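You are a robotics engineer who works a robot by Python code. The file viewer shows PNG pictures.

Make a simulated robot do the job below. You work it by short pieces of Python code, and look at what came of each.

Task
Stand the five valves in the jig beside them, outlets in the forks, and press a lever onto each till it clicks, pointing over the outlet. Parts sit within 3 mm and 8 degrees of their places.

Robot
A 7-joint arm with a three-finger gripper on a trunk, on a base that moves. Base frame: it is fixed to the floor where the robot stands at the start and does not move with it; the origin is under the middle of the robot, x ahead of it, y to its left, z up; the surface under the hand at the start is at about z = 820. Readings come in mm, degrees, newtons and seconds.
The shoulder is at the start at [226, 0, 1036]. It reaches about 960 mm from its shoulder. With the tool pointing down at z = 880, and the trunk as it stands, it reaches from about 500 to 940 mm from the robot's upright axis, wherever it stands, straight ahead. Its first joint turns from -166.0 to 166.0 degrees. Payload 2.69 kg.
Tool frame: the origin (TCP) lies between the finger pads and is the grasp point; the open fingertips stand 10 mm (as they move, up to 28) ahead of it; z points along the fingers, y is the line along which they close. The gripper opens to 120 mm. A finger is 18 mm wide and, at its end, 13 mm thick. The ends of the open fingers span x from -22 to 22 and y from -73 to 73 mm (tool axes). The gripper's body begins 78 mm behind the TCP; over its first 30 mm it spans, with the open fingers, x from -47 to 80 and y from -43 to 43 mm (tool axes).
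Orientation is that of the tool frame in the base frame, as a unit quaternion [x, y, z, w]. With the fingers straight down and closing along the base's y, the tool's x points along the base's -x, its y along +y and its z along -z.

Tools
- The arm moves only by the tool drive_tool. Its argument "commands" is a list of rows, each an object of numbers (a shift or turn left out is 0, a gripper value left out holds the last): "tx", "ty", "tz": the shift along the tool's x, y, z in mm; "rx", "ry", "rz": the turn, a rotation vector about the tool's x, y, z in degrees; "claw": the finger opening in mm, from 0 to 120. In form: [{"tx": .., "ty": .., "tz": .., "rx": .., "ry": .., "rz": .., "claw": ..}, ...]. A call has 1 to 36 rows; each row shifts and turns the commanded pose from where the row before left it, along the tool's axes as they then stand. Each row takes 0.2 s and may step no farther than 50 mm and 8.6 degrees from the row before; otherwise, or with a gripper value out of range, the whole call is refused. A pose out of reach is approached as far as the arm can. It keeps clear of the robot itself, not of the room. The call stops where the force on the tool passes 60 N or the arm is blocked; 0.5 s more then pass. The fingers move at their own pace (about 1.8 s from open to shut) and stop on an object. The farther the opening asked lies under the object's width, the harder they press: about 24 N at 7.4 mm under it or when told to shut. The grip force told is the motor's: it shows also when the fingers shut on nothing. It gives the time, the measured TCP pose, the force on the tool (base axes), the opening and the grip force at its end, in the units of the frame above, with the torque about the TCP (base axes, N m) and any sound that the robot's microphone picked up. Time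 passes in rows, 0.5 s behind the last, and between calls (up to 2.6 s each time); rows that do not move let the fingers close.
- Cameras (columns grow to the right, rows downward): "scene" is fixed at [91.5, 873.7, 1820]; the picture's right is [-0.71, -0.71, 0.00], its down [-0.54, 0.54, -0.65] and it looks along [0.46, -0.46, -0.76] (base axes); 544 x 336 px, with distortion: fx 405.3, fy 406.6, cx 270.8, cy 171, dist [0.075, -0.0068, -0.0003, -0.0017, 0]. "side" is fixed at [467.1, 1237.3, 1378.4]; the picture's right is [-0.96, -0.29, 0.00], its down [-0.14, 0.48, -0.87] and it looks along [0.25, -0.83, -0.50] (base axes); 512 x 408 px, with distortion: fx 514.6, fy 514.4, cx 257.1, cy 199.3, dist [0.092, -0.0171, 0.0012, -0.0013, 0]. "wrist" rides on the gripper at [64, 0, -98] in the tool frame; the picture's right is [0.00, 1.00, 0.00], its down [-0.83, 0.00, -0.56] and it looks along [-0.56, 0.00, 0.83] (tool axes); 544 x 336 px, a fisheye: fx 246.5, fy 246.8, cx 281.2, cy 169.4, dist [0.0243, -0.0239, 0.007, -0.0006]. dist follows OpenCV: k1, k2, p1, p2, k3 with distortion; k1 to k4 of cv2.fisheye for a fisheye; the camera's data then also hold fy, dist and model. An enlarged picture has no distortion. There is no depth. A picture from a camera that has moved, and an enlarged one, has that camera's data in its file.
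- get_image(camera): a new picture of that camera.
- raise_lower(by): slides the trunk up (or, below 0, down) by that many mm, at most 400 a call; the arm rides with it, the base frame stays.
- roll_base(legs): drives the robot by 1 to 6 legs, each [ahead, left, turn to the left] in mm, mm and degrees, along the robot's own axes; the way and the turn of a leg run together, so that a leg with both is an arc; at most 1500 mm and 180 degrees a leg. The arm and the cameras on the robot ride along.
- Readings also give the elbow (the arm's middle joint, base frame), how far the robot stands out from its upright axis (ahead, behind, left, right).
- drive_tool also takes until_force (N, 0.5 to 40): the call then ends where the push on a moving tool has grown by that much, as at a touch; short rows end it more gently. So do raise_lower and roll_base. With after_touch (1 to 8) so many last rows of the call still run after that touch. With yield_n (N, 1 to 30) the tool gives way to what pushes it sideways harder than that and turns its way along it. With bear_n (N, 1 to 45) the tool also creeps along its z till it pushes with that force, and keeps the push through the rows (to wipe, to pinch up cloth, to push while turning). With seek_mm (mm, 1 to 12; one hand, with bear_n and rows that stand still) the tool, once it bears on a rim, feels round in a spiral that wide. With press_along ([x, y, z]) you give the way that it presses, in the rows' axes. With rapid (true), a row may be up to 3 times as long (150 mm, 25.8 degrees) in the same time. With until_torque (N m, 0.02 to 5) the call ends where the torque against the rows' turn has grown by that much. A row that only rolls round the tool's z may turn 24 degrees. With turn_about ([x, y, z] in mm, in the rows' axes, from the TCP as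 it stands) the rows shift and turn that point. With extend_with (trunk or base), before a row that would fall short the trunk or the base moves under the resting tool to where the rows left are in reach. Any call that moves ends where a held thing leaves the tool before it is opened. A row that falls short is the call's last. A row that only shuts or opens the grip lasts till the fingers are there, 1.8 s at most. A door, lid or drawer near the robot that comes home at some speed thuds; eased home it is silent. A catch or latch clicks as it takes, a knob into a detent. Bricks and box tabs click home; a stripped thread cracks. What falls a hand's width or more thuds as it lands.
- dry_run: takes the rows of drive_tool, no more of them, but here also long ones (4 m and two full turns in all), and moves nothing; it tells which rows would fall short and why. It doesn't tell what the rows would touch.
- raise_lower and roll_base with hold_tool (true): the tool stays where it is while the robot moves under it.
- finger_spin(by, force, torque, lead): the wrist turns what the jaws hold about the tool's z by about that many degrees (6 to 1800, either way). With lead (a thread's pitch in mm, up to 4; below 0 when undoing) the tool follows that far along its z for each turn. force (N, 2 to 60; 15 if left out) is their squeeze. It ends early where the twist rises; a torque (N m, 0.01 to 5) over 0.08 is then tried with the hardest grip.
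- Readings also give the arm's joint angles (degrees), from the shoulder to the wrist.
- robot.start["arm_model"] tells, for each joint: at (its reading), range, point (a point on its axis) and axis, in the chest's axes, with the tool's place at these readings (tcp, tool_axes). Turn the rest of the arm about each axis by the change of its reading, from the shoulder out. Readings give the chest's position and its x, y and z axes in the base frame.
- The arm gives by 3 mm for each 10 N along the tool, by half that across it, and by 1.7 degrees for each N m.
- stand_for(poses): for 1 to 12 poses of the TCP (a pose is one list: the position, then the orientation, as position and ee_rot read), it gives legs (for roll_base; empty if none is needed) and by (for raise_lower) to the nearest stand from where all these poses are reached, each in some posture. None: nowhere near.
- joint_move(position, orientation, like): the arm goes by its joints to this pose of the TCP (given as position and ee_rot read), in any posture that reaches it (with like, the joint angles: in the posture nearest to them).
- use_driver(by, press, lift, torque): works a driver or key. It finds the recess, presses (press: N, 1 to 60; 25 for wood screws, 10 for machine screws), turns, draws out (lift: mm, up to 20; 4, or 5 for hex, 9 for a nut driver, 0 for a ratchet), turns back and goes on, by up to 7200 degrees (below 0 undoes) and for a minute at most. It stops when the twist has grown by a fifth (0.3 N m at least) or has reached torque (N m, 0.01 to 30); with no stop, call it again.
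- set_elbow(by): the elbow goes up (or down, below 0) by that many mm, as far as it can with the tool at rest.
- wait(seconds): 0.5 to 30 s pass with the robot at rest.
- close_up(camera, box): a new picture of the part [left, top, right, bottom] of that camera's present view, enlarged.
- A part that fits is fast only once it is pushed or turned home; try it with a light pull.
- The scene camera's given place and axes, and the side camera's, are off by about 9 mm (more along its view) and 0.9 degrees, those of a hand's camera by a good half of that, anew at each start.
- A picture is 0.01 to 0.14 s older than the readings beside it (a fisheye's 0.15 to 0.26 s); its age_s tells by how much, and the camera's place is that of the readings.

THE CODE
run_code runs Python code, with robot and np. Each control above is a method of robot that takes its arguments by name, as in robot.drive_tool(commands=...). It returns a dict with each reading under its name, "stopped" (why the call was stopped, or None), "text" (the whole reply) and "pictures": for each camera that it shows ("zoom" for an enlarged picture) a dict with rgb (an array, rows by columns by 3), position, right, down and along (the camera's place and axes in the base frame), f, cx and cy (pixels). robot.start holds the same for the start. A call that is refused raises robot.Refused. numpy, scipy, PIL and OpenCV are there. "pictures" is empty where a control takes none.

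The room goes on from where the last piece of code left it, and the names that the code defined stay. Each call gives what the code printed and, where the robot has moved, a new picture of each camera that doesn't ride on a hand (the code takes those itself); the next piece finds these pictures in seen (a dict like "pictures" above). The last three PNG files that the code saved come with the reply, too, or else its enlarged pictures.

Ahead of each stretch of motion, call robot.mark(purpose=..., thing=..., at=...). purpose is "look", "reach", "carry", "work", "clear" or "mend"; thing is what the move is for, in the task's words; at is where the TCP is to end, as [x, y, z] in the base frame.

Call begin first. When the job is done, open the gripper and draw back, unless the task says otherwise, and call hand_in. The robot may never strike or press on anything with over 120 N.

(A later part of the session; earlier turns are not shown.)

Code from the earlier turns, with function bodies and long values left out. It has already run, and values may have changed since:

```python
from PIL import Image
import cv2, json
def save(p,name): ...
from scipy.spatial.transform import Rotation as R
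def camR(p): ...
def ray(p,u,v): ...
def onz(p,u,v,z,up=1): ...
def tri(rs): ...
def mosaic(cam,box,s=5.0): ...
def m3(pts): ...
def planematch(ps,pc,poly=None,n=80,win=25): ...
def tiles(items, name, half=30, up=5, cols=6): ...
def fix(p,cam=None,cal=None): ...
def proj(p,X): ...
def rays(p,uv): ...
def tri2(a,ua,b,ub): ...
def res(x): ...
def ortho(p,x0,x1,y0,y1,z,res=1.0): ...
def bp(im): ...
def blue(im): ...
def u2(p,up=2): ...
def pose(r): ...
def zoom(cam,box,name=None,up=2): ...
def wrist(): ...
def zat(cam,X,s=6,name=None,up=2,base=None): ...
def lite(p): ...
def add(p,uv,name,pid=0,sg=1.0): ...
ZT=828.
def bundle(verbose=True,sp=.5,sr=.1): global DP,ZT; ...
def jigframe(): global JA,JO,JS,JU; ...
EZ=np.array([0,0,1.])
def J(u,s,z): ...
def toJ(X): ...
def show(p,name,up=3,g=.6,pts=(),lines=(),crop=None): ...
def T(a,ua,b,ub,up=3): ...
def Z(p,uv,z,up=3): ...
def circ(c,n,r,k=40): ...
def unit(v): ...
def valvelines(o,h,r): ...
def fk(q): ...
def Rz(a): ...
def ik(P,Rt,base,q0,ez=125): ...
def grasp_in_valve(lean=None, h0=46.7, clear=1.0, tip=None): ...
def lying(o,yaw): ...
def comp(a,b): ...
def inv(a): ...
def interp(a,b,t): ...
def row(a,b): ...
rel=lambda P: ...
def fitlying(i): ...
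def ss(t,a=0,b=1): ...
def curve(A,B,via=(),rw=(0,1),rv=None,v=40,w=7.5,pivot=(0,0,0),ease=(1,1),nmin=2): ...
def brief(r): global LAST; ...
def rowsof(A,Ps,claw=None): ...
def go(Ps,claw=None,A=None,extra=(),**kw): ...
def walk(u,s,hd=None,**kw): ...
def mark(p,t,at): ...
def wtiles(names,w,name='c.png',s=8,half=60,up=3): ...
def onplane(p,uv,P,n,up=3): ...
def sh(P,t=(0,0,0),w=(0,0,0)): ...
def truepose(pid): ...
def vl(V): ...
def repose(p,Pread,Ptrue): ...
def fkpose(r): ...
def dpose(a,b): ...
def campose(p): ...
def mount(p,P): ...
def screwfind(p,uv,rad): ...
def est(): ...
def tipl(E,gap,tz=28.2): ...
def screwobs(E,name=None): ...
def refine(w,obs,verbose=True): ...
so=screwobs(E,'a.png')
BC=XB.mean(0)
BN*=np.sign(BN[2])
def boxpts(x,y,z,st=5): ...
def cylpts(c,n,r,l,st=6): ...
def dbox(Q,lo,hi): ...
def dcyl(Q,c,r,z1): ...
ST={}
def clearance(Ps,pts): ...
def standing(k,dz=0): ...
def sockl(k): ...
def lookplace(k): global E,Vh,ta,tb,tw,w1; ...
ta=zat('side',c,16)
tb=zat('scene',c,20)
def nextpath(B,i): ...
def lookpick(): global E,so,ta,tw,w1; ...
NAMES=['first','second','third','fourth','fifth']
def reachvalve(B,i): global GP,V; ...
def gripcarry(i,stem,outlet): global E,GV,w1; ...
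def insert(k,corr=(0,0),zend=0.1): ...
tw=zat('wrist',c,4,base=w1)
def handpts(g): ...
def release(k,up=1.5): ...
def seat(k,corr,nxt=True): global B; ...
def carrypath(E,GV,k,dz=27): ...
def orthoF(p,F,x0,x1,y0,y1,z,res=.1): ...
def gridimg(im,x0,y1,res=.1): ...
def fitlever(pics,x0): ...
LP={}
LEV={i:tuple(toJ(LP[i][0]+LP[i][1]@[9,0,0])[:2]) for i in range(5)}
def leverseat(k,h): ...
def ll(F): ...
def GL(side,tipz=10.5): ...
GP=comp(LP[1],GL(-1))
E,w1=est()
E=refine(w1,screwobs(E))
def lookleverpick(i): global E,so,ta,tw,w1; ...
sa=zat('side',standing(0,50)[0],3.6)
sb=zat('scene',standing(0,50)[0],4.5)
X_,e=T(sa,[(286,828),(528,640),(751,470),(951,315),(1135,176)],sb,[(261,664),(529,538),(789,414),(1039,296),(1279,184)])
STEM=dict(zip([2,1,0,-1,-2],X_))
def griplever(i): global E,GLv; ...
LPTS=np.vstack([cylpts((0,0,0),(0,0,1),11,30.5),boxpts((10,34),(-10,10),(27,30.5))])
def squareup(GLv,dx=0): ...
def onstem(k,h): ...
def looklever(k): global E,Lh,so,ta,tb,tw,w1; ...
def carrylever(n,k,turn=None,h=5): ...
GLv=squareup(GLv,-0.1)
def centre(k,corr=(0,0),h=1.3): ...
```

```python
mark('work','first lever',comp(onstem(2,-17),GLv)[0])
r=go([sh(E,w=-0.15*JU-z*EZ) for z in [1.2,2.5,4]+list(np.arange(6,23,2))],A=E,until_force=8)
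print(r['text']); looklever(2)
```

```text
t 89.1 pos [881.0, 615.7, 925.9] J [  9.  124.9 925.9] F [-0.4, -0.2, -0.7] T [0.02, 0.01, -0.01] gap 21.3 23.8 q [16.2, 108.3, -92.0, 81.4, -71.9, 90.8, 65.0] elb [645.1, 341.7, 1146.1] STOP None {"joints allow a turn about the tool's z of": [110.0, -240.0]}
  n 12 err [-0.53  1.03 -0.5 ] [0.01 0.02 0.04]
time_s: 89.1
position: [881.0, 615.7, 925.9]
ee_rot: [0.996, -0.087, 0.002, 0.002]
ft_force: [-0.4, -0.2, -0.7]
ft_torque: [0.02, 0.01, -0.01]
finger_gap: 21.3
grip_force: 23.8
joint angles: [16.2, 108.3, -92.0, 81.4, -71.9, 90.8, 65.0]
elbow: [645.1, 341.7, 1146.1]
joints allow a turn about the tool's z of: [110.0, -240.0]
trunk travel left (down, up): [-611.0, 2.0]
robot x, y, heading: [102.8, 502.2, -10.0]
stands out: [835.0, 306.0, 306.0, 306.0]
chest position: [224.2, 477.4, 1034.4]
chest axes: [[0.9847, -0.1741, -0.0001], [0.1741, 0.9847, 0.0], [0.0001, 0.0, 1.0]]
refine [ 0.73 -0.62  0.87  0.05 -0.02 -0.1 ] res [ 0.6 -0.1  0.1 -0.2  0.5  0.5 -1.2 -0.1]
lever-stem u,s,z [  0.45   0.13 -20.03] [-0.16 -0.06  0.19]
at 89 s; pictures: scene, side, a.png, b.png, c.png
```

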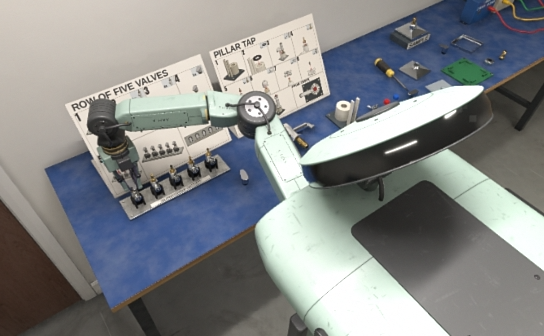

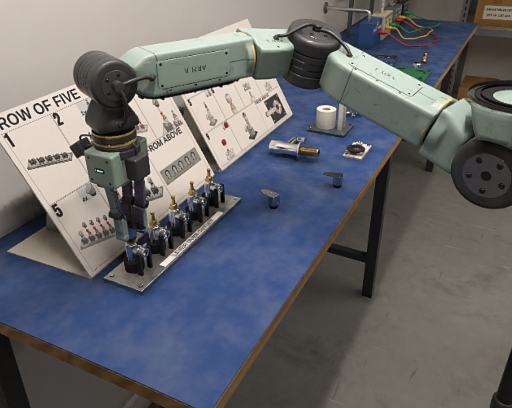

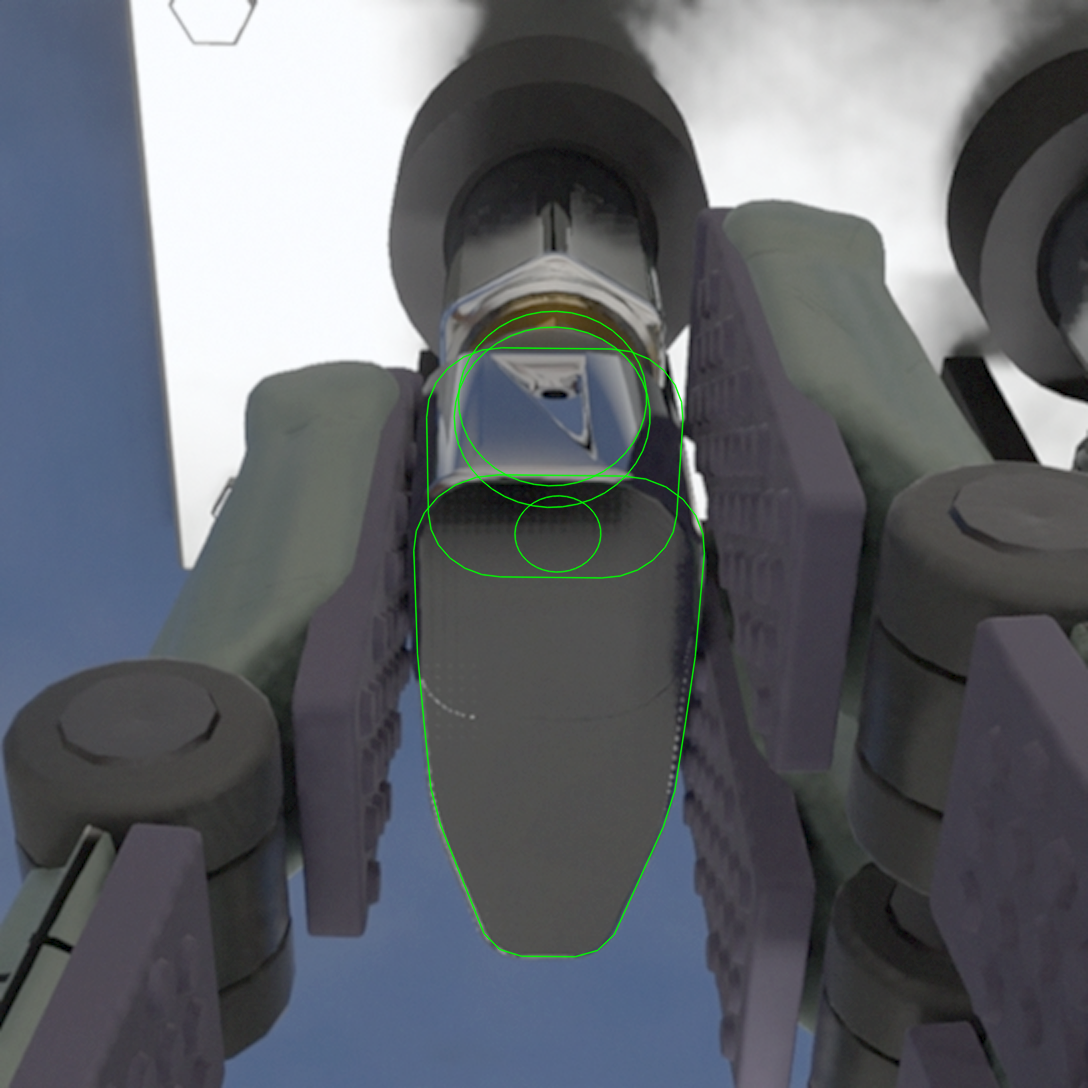

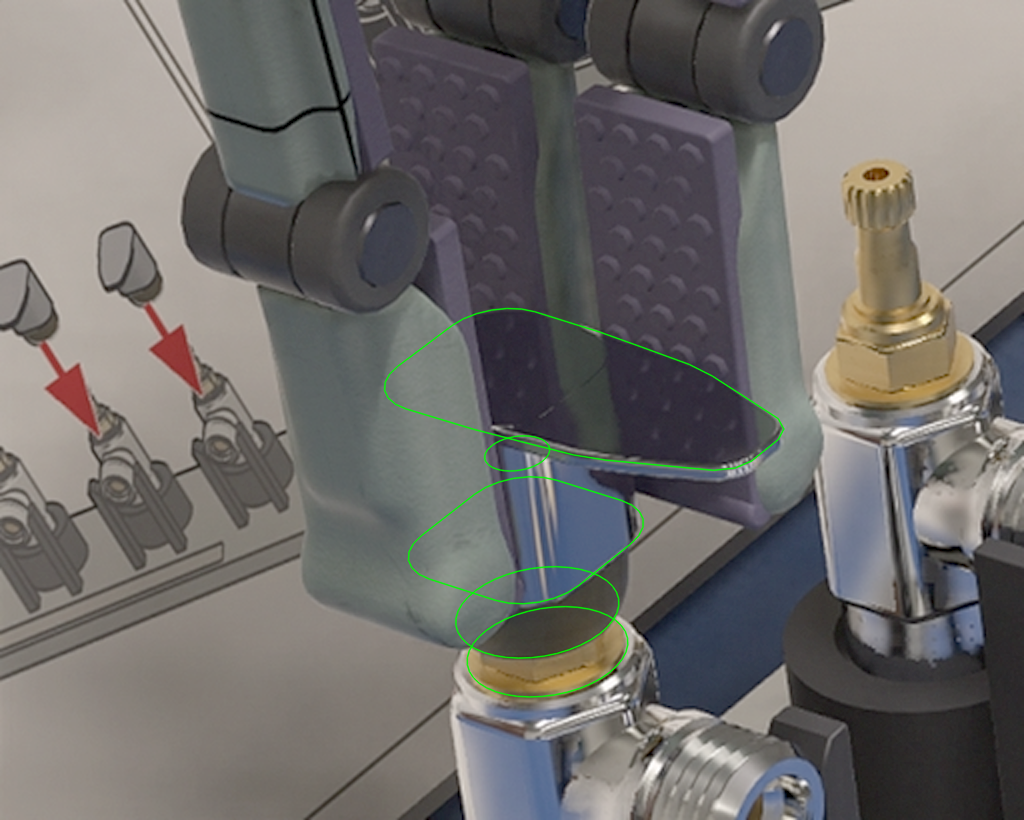

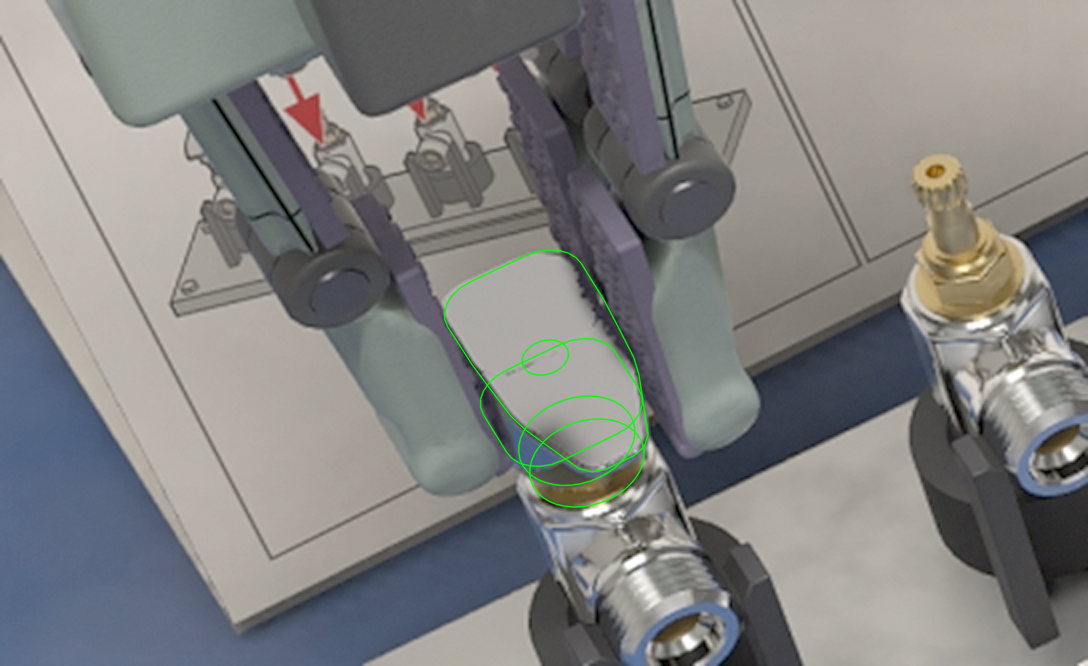

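```python
r=go([sh(E,w=-z*EZ) for z in np.arange(1.3,13.1,1.3)],A=E,until_force=25)
print(r['text']); looklever(2)
```

```text
t 91.3 pos [880.8, 615.6, 922.7] J [  8.9 124.8 922.7] F [-0.9, -1.4, 15.7] T [-0.06, 0.07, -0.02] gap 21.3 23.9 q [16.3, 108.0, -92.4, 81.8, -72.4, 90.3, 65.2] elb [645.7, 338.3, 1142.6] STOP None {"joints allow a turn about the tool's z of": [110.0, -240.0], 'heard': 'snap'}
  n 10 err [-0.93  0.52  8.93] [-0.07 -0.2  -0.02]
time_s: 91.3
position: [880.8, 615.6, 922.7]
ee_rot: [0.996, -0.088, 0.004, 0.002]
ft_force: [-0.9, -1.4, 15.7]
ft_torque: [-0.06, 0.07, -0.02]
finger_gap: 21.3
grip_force: 23.9
joint angles: [16.3, 108.0, -92.4, 81.8, -72.4, 90.3, 65.2]
elbow: [645.7, 338.3, 1142.6]
joints allow a turn about the tool's z of: [110.0, -240.0]
trunk travel left (down, up): [-611.0, 2.0]
robot x, y, heading: [102.8, 502.2, -10.0]
stands out: [834.0, 306.0, 306.0, 306.0]
chest position: [224.1, 476.4, 1035.5]
chest axes: [[0.9847, -0.1741, 0.0013], [0.1741, 0.9847, 0.0006], [-0.0014, -0.0003, 1.0]]
heard: snap
refine [ 0.11 -0.29  0.21  0.04 -0.05 -0.02] res [ 0.6  0.1 -0.1 -0.2  0.5  0.5 -1.1 -0.3]
lever-stem u,s,z [ -0.23   0.22 -23.89] [-0.19 -0.31  0.15]
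at 91 s; pictures: scene, side, a.png, b.png, c.png
```

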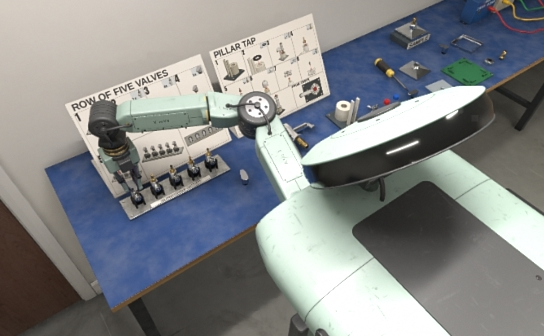

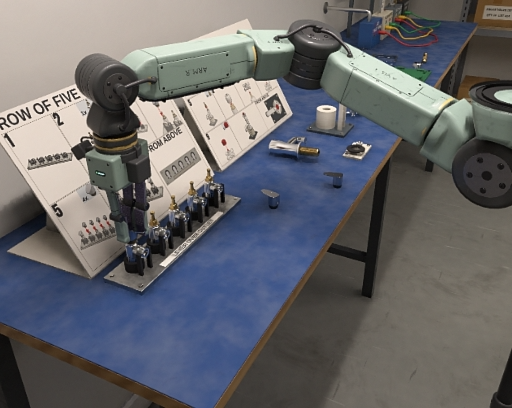

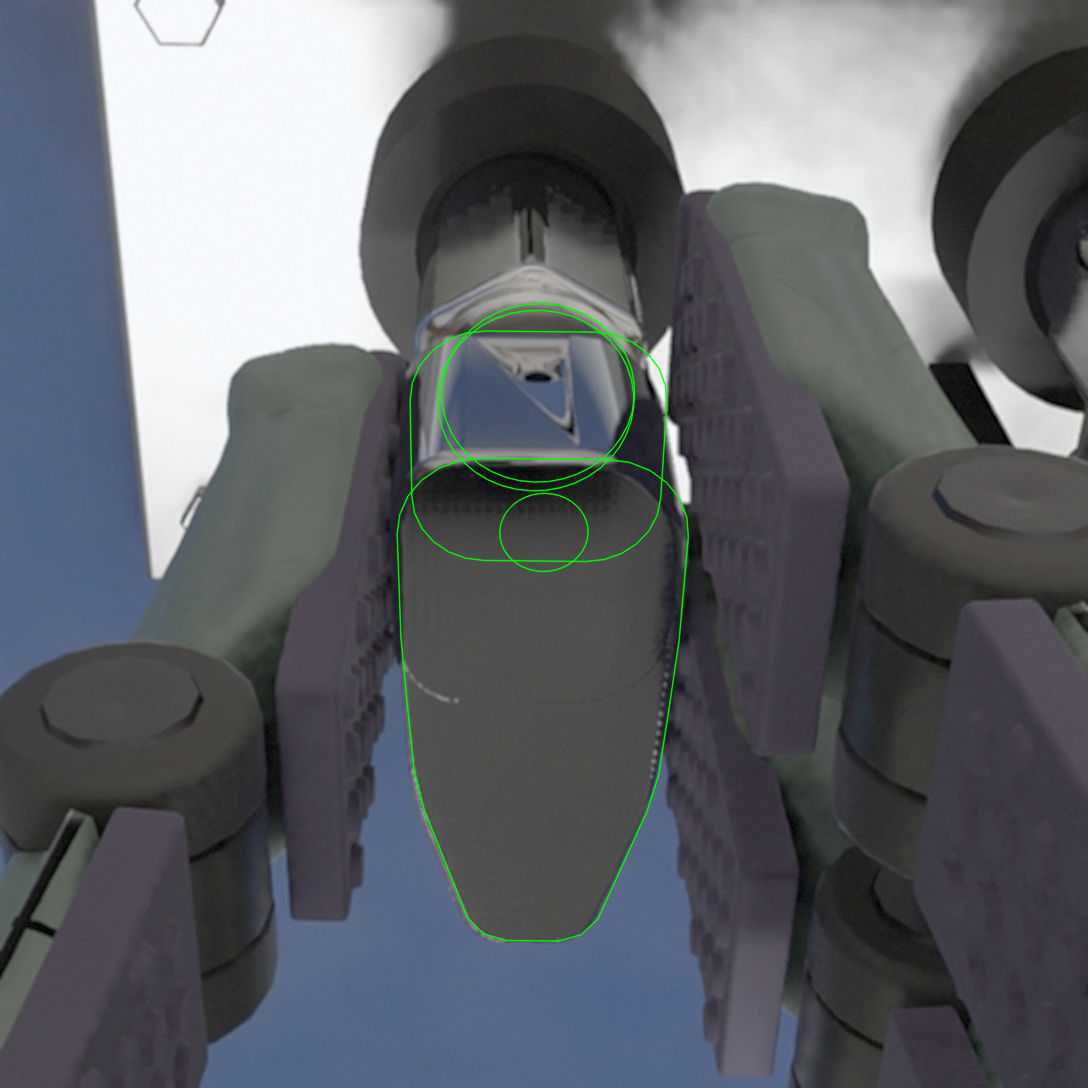

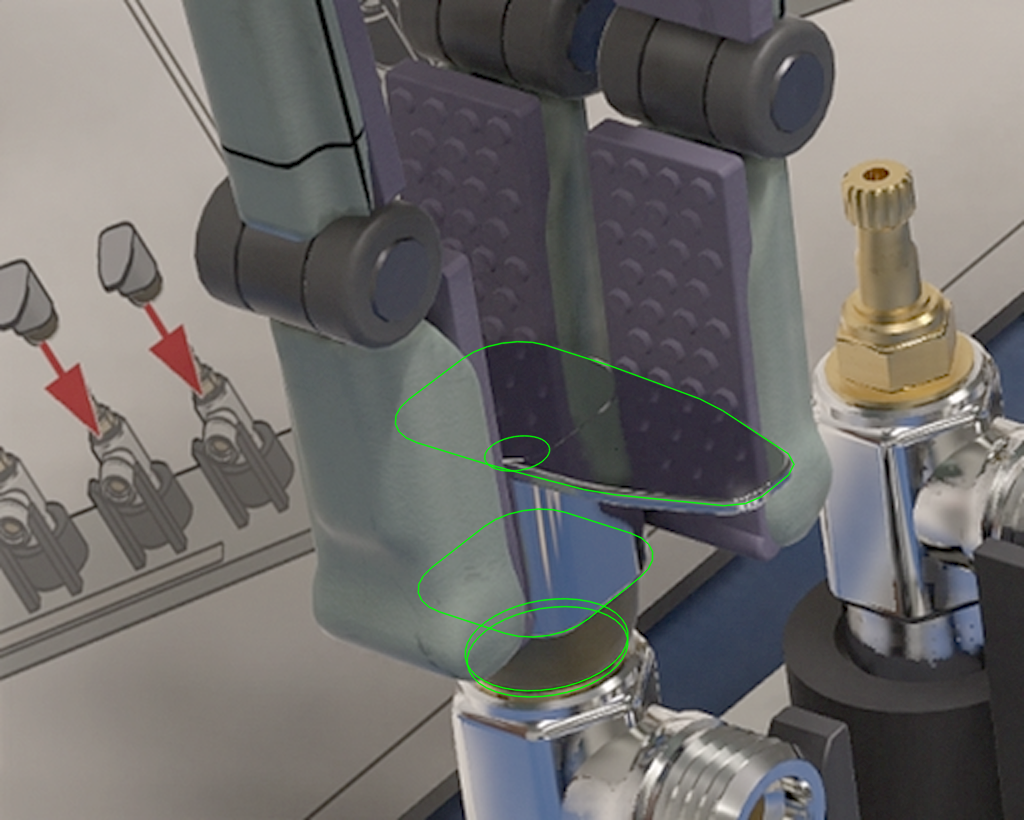

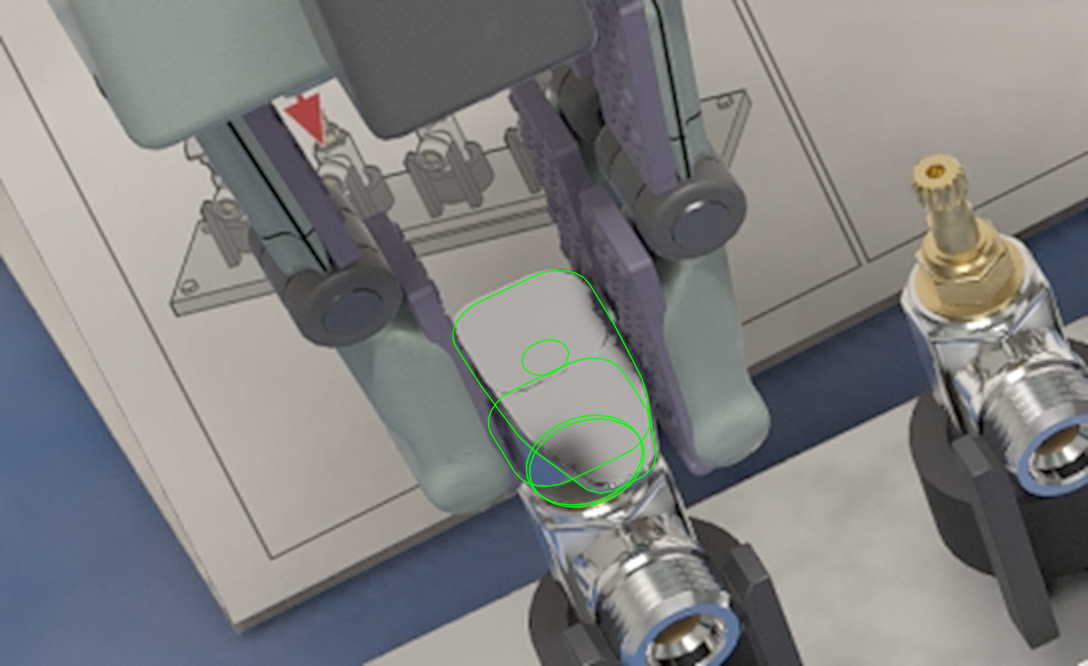

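```python
def valverise(k,ref):
    p=zat('side',standing(k,36)[0]-20*JU,10); q=fix(p); c=standing(k,39.6)[0]-28.1*JU; uv=proj(q,c)[0]; dv=proj(q,c+EZ)[0]-uv
    if ref is None: return p
    u,v=np.round(uv).astype(int); n=int(abs(dv[1])*4); m=int(abs(dv[1])*7)
    r=cv2.matchTemplate(p['rgb'][v-m-30:v+m+31,u-n-12:u+n+13],ref['rgb'][v-m:v+m+1,u-n:u+n+1],cv2.TM_CCOEFF_NORMED); _,mx,_,(a,b)=cv2.minMaxLoc(r)
    print('valve rose',round((b-30)/dv[1],1),'match',round(mx,2)); Image.fromarray(np.hstack([show(ref,None,1,.6),show(p,None,1,.6)])).save('d.png'); return (b-30)/dv[1]
ref=valverise(2,None)
r=go([sh(E,w=z*EZ) for z in (4,8,10.3,11.5)],A=E); looklever(2); valverise(2,ref)
```

```text
t 92.4 pos [880.4, 615.0, 925.3] J [  8.6 124.1 925.3] F [0.3, 0.0, -1.3] T [-0.01, -0.01, -0.02] gap 21.3 23.7 q [16.3, 108.2, -92.2, 81.6, -72.0, 90.6, 65.0] elb [647.7, 339.8, 1146.6] STOP None {"joints allow a turn about the tool's z of": [110.0, -240.0]}
  n 4 err [-0.51 -0.31 -9.11] [0.09 0.27 0.14]
refine [ 1.31 -0.09 -0.78  0.02 -0.04 -0.03] res [ 0.5 -0.2  0.4 -0.5  0.5  0.6 -1.5 -0.1]
lever-stem u,s,z [  0.46   0.01 -22.29] [-0.09 -0.08  0.26]
valve rose 2.1 match 0.97
at 92 s; pictures: scene, side, b.png, c.png, d.png
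```

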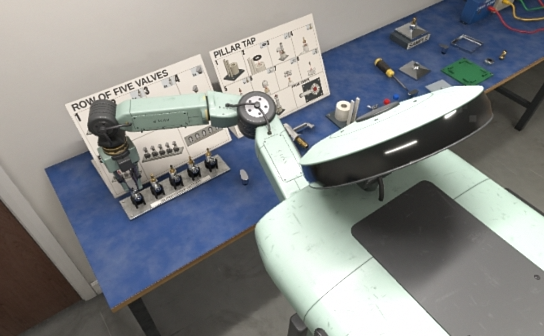

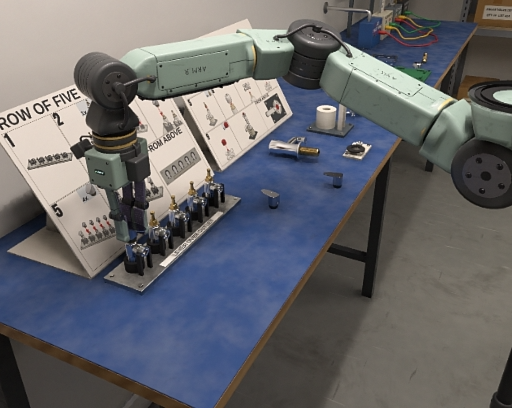

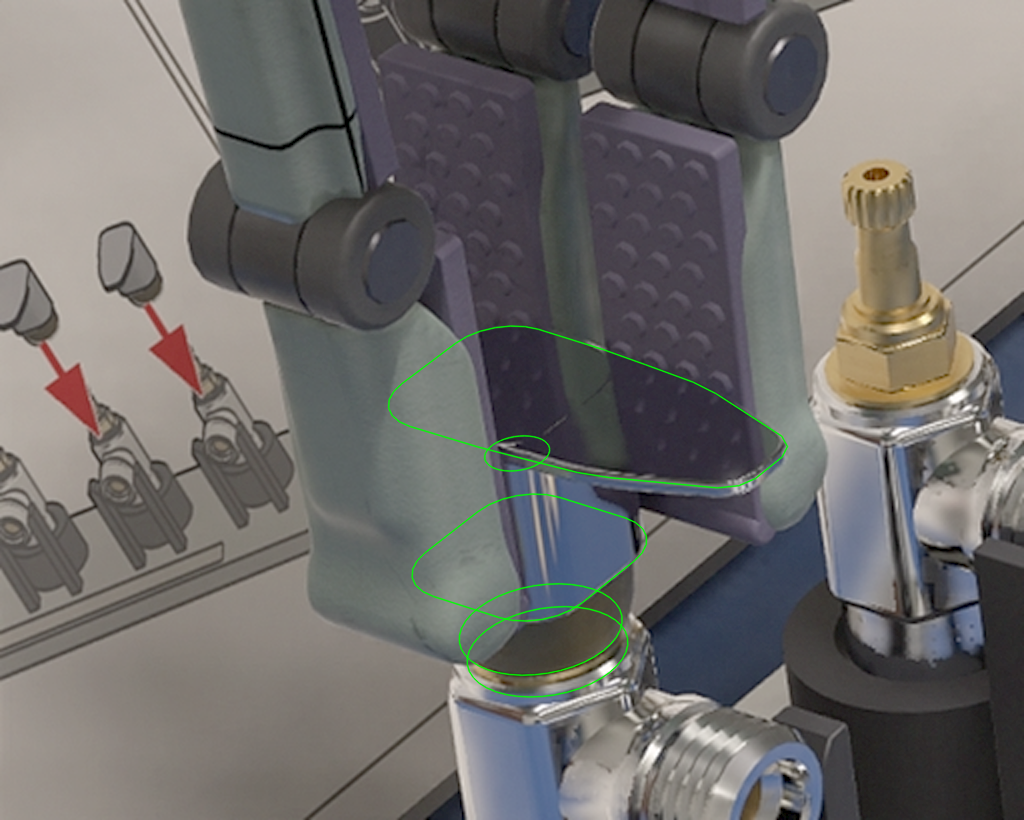

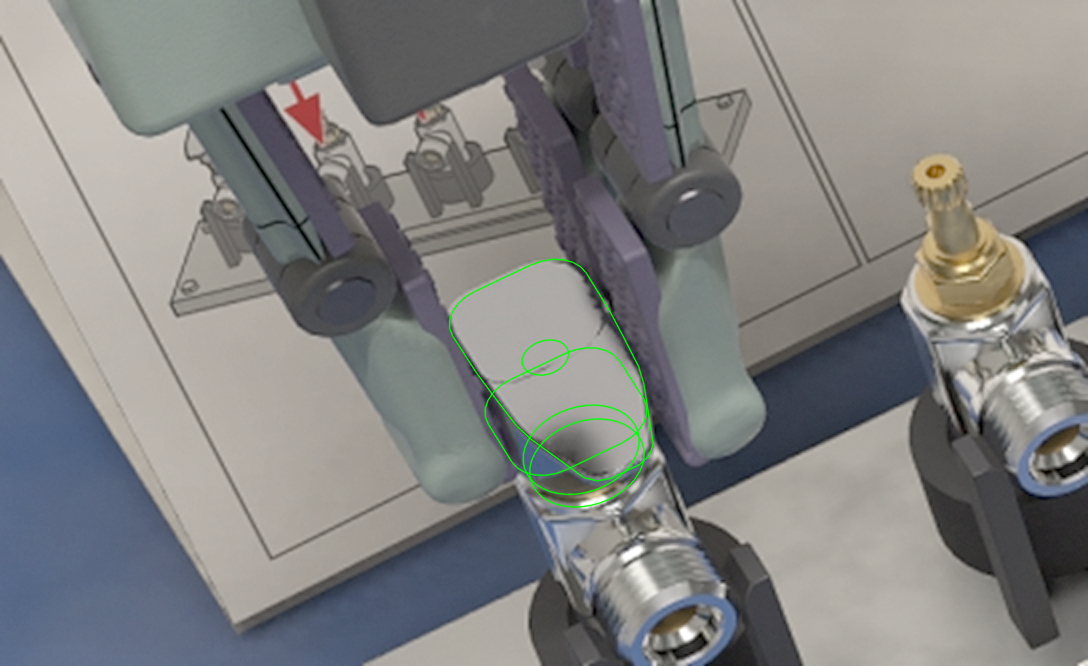

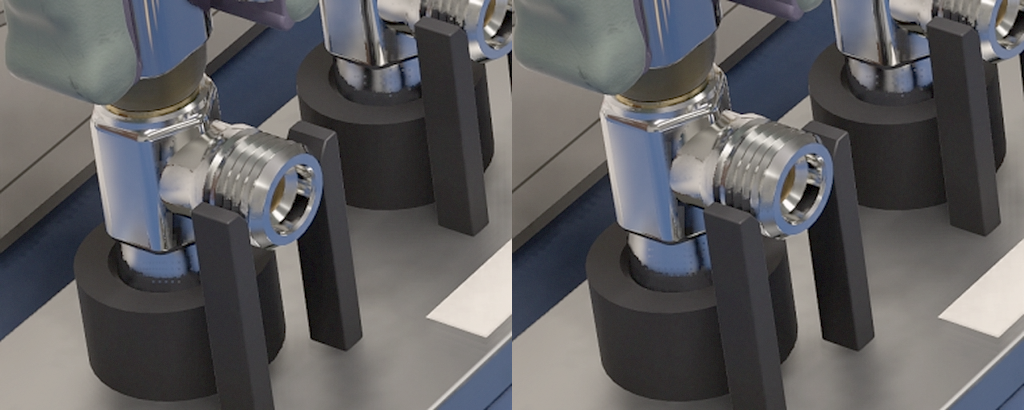

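```python
def letgo(k,rise):
    A=sh(E,w=-(rise+.2)*EZ); B=sh(A,w=30*EZ); mark('clear','lever on its valve',B[0])
    r=robot.drive_tool(commands=rowsof(E,[A])+[{'claw':35}]+rowsof(A,curve(A,B,v=22))); brief(r); ST[k]=True
    return B
def yawrot(A,B,turn):
    D=B[1]@A[1].T; ang=np.degrees(np.arctan2(D[1,0],D[0,0])); ang+=360*round((turn-ang)/360); rest=R.from_matrix(D@Rz(-ang)).as_rotvec(); print('turn',ang)
    return lambda q:R.from_rotvec(q*rest).as_matrix()@Rz(q*ang)@A[1]
def reachlever(B,n,i,side,turn=0):
    global GP
    GP=comp(LP[i],GL(side)); tg=sh(GP,w=14*EZ); LEV.pop(i,None)
    Ps=curve(B,tg,via=[B[0]+25*EZ-50*JU,GP[0]+120*EZ,GP[0]+80*EZ],rw=(0,.8),rv=yawrot(B,tg,turn),v=45,w=8.3)
    c=clearance([B]+Ps,handpts(35)); print(c); assert min(c.values())>5
    mark('reach',NAMES[n]+' lever',GP[0]); go(Ps,A=B); lookleverpick(i)
B=letgo(2,2.1); reachlever(B,1,2,1)
show(zat('side',STEM[2]-20*EZ,6),'b.png',2,.6,lines=ll(onstem(2,-24))+vl(standing(2))[-1:]);
```

```text
t 94.5 pos [880.4, 615.8, 953.8] J [  8.4 124.9 953.8] F [-0.1, -0.8, 0.4] T [0.03, 0.02, 0.01] gap 35.0 0.0 q [15.9, 110.2, -90.6, 79.8, -70.3, 92.9, 64.3] elb [641.3, 342.7, 1158.2] STOP None {"joints allow a turn about the tool's z of": [110.0, -230.0]}
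turn 12.954197449341828
{'table': 24.4, 'board': 81.0, 'posts': 52.8, 'sockets': 77.6, 'standing': -0.7, 'levers': 80.2}
Traceback (most recent call last):
  File "code55", line 15, in <module>
    B=letgo(2,2.1); reachlever(B,1,2,1)
                    ~~~~~~~~~~^^^^^^^^^
  File "code55", line 13, in reachlever
    c=clearance([B]+Ps,handpts(35)); print(c); assert min(c.values())>5
                                                      ^^^^^^^^^^^^^^^^^
AssertionError
at 94 s; pictures: scene, side
```

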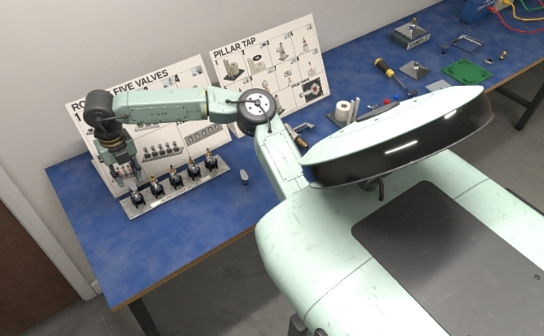

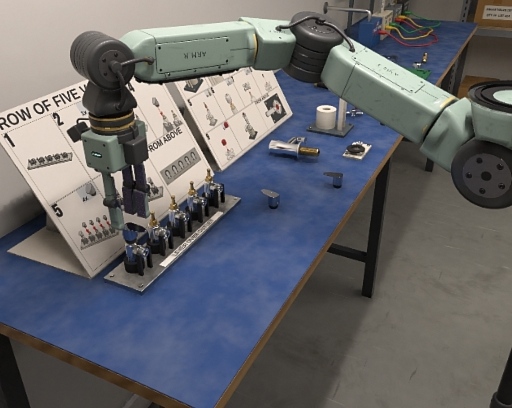

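```python
def clearance(Ps,pts):
    W=np.vstack([P[0]+pts@P[1].T for a,b in zip(Ps,Ps[1:]) for P in [interp(a,b,t) for t in(.25,.5,.75,1)]]); Q=toJ(W); o={}
    o['table']=(W[:,2]-ZT).min(); o['board']=((W-BC)@BN).min()
    o['posts']=min(dbox(Q,(-17,62*k+s*12.3-2.2,0),(-9.2,62*k+s*12.3+2.2,ZT+54)).min() for k in range(-2,3) for s in(-1,1))
    o['standing']=min(min(dcyl(Q,(10,62*k),11.3,ZT+70).min(),dcyl(Q,(10,62*k),4,ZT+89.3).min(),dbox(Q,(-24,62*k-10.7,ZT+65),(20.7,62*k+10.7,ZT+96)).min() if v else 999) for k,v in ST.items())
    if LEV: o['levers']=min(dcyl(Q,c,28,ZT+31).min() for c in LEV.values())
    for n,(c,r_,h) in OBST.items(): o[n]=dcyl(Q,c,r_,h).min()
    return {k:round(float(v),1) for k,v in o.items()}
OBST={}
reachlever(B,1,2,1)
show(zat('side',STEM[2]-20*EZ,6),'b.png',2,.6,lines=ll(onstem(2,-24))+vl(standing(2))[-1:]);
```

```text
turn 12.954197449341828
{'table': 24.4, 'board': 80.1, 'posts': 52.4, 'standing': 11.6, 'levers': 80.1}
t 97.9 pos [589.8, 207.7, 873.6] J [-204.8 -328.5  873.6] F [0.1, 0.3, 0.1] T [0.01, -0.01, -0.03] gap 35.0 0.1 q [98.2, 95.3, -79.9, 128.9, -79.7, 94.6, 18.8] elb [241.0, 113.0, 1073.1] STOP None {"joints allow a turn about the tool's z of": [150.0, -190.0]}
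  n 15 err [-2.94  0.31  2.2 ] [-0.23 -0.01 -0.19]
refine [ 0.56 -0.32 -0.68  0.09 -0.02  0.04] res [ 0.6  0.3  0.1 -0.2  0.9  0.7 -0.5  0.1  0.  -0.3  0.  -0.7  0.1  0.  -1.  -0.4]
[-2.38 -0.   15.51 -0.14 -0.03 -0.15] in lever [-2.38  0.12 15.51]
at 98 s; pictures: scene, side, a.png, b.png
```

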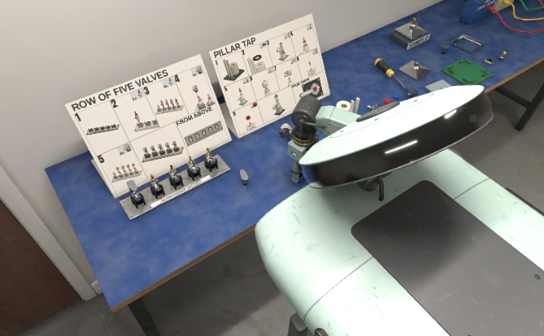

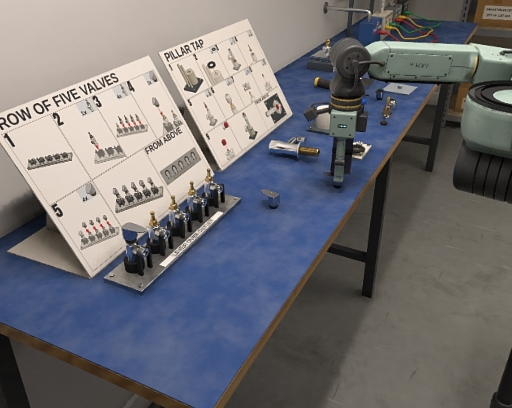

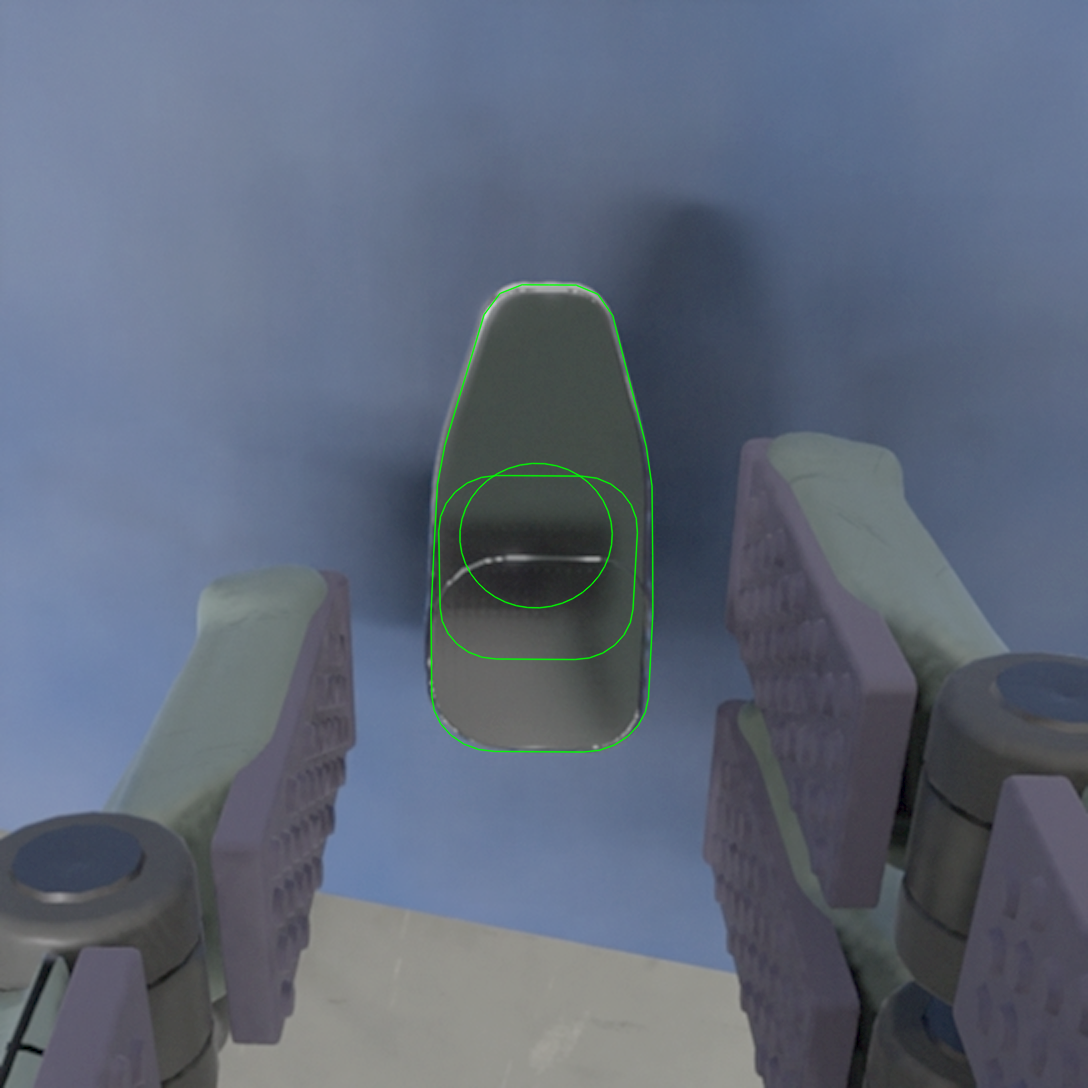

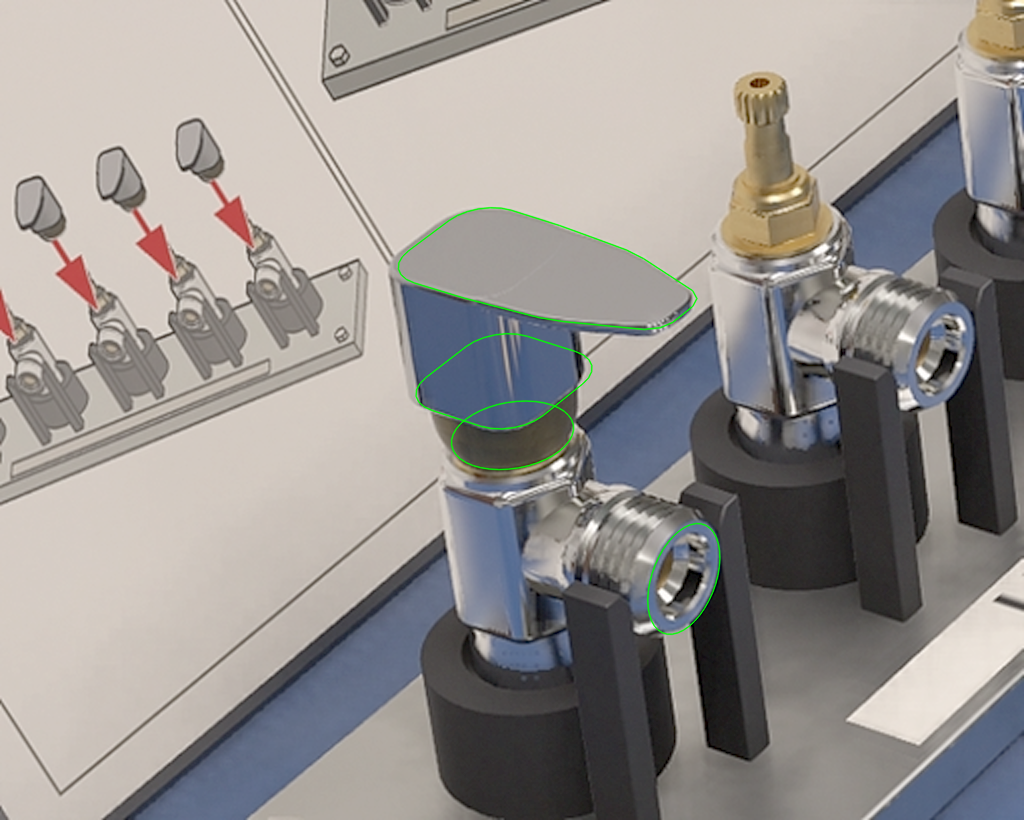

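```python
def griplever(i):
    global E,GLv
    LEV.pop(i,None); h=E[0][2]-GP[0][2]
    r=go(curve(E,GP,via=[GP[0]+.6*h*EZ],v=max(10,h/3)),A=E,extra=[{'claw':0}])
    lookleverpick(i); GLv=squareup(comp(inv(LP[i]),E)); assert 20.3<r['finger_gap']<22
griplever(2); carrylever(1,1,turn=167)
```

```text
t 99.7 pos [592.7, 208.3, 856.8] J [-202.  -327.4  856.8] F [-0.1, -0.6, 1.0] T [0.0, 0.0, 0.01] gap 21.0 23.4 q [97.8, 94.3, -82.1, 129.1, -81.8, 93.4, 19.1] elb [244.8, 107.6, 1067.7] STOP None {"joints allow a turn about the tool's z of": [150.0, -190.0]}
  n 5 err [-0.04  0.91 -0.6 ] [-0.11 -0.   -0.19]
refine [ 0.08 -0.12  0.17 -0.01 -0.05  0.04] res [ 0.3  0.3 -0.  -0.1  0.7  0.5 -0.5 -0.1  0.2  0.   0.  -0.5  0.3  0.3 -1.1 -0.6]
[ 0.04  0.79 -0.43 -0.12 -0.06 -0.16] in lever [ 0.08  0.79 -0.43]
turn 166.9440869275778
{'table': 28.6, 'board': 77.2, 'posts': 50.2, 'standing': 16.2, 'levers': 77.8} {'table': 18.7, 'board': 82.7, 'posts': 41.5, 'standing': 8.1, 'levers': 72.4}
t 104.8 pos [869.7, 553.4, 951.4] J [  9.   61.6 951.4] F [-0.1, 0.0, 0.1] T [-0.05, 0.0, -0.01] gap 21.0 23.7 q [24.2, 102.3, -80.6, 85.4, -77.9, 100.2, -116.4] elb [630.8, 290.6, 1115.2] STOP None {"joints allow a turn about the tool's z of": [290.0, -50.0]}
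  n 23 err [-0.94 -0.8   0.24] [ 0.14  0.28 -0.17]
refine [ 1.51  0.35  0.37  0.05  0.16 -0.07] res [ 0.3  0.1  1.  -0.  -0.7  0.  -0.1 -0.1]
lever-stem u,s,z [ 0.33 -0.26  5.6 ] [ 0.19  0.44 -0.24]
at 105 s; pictures: scene, side, a.png, b.png, c.png
```

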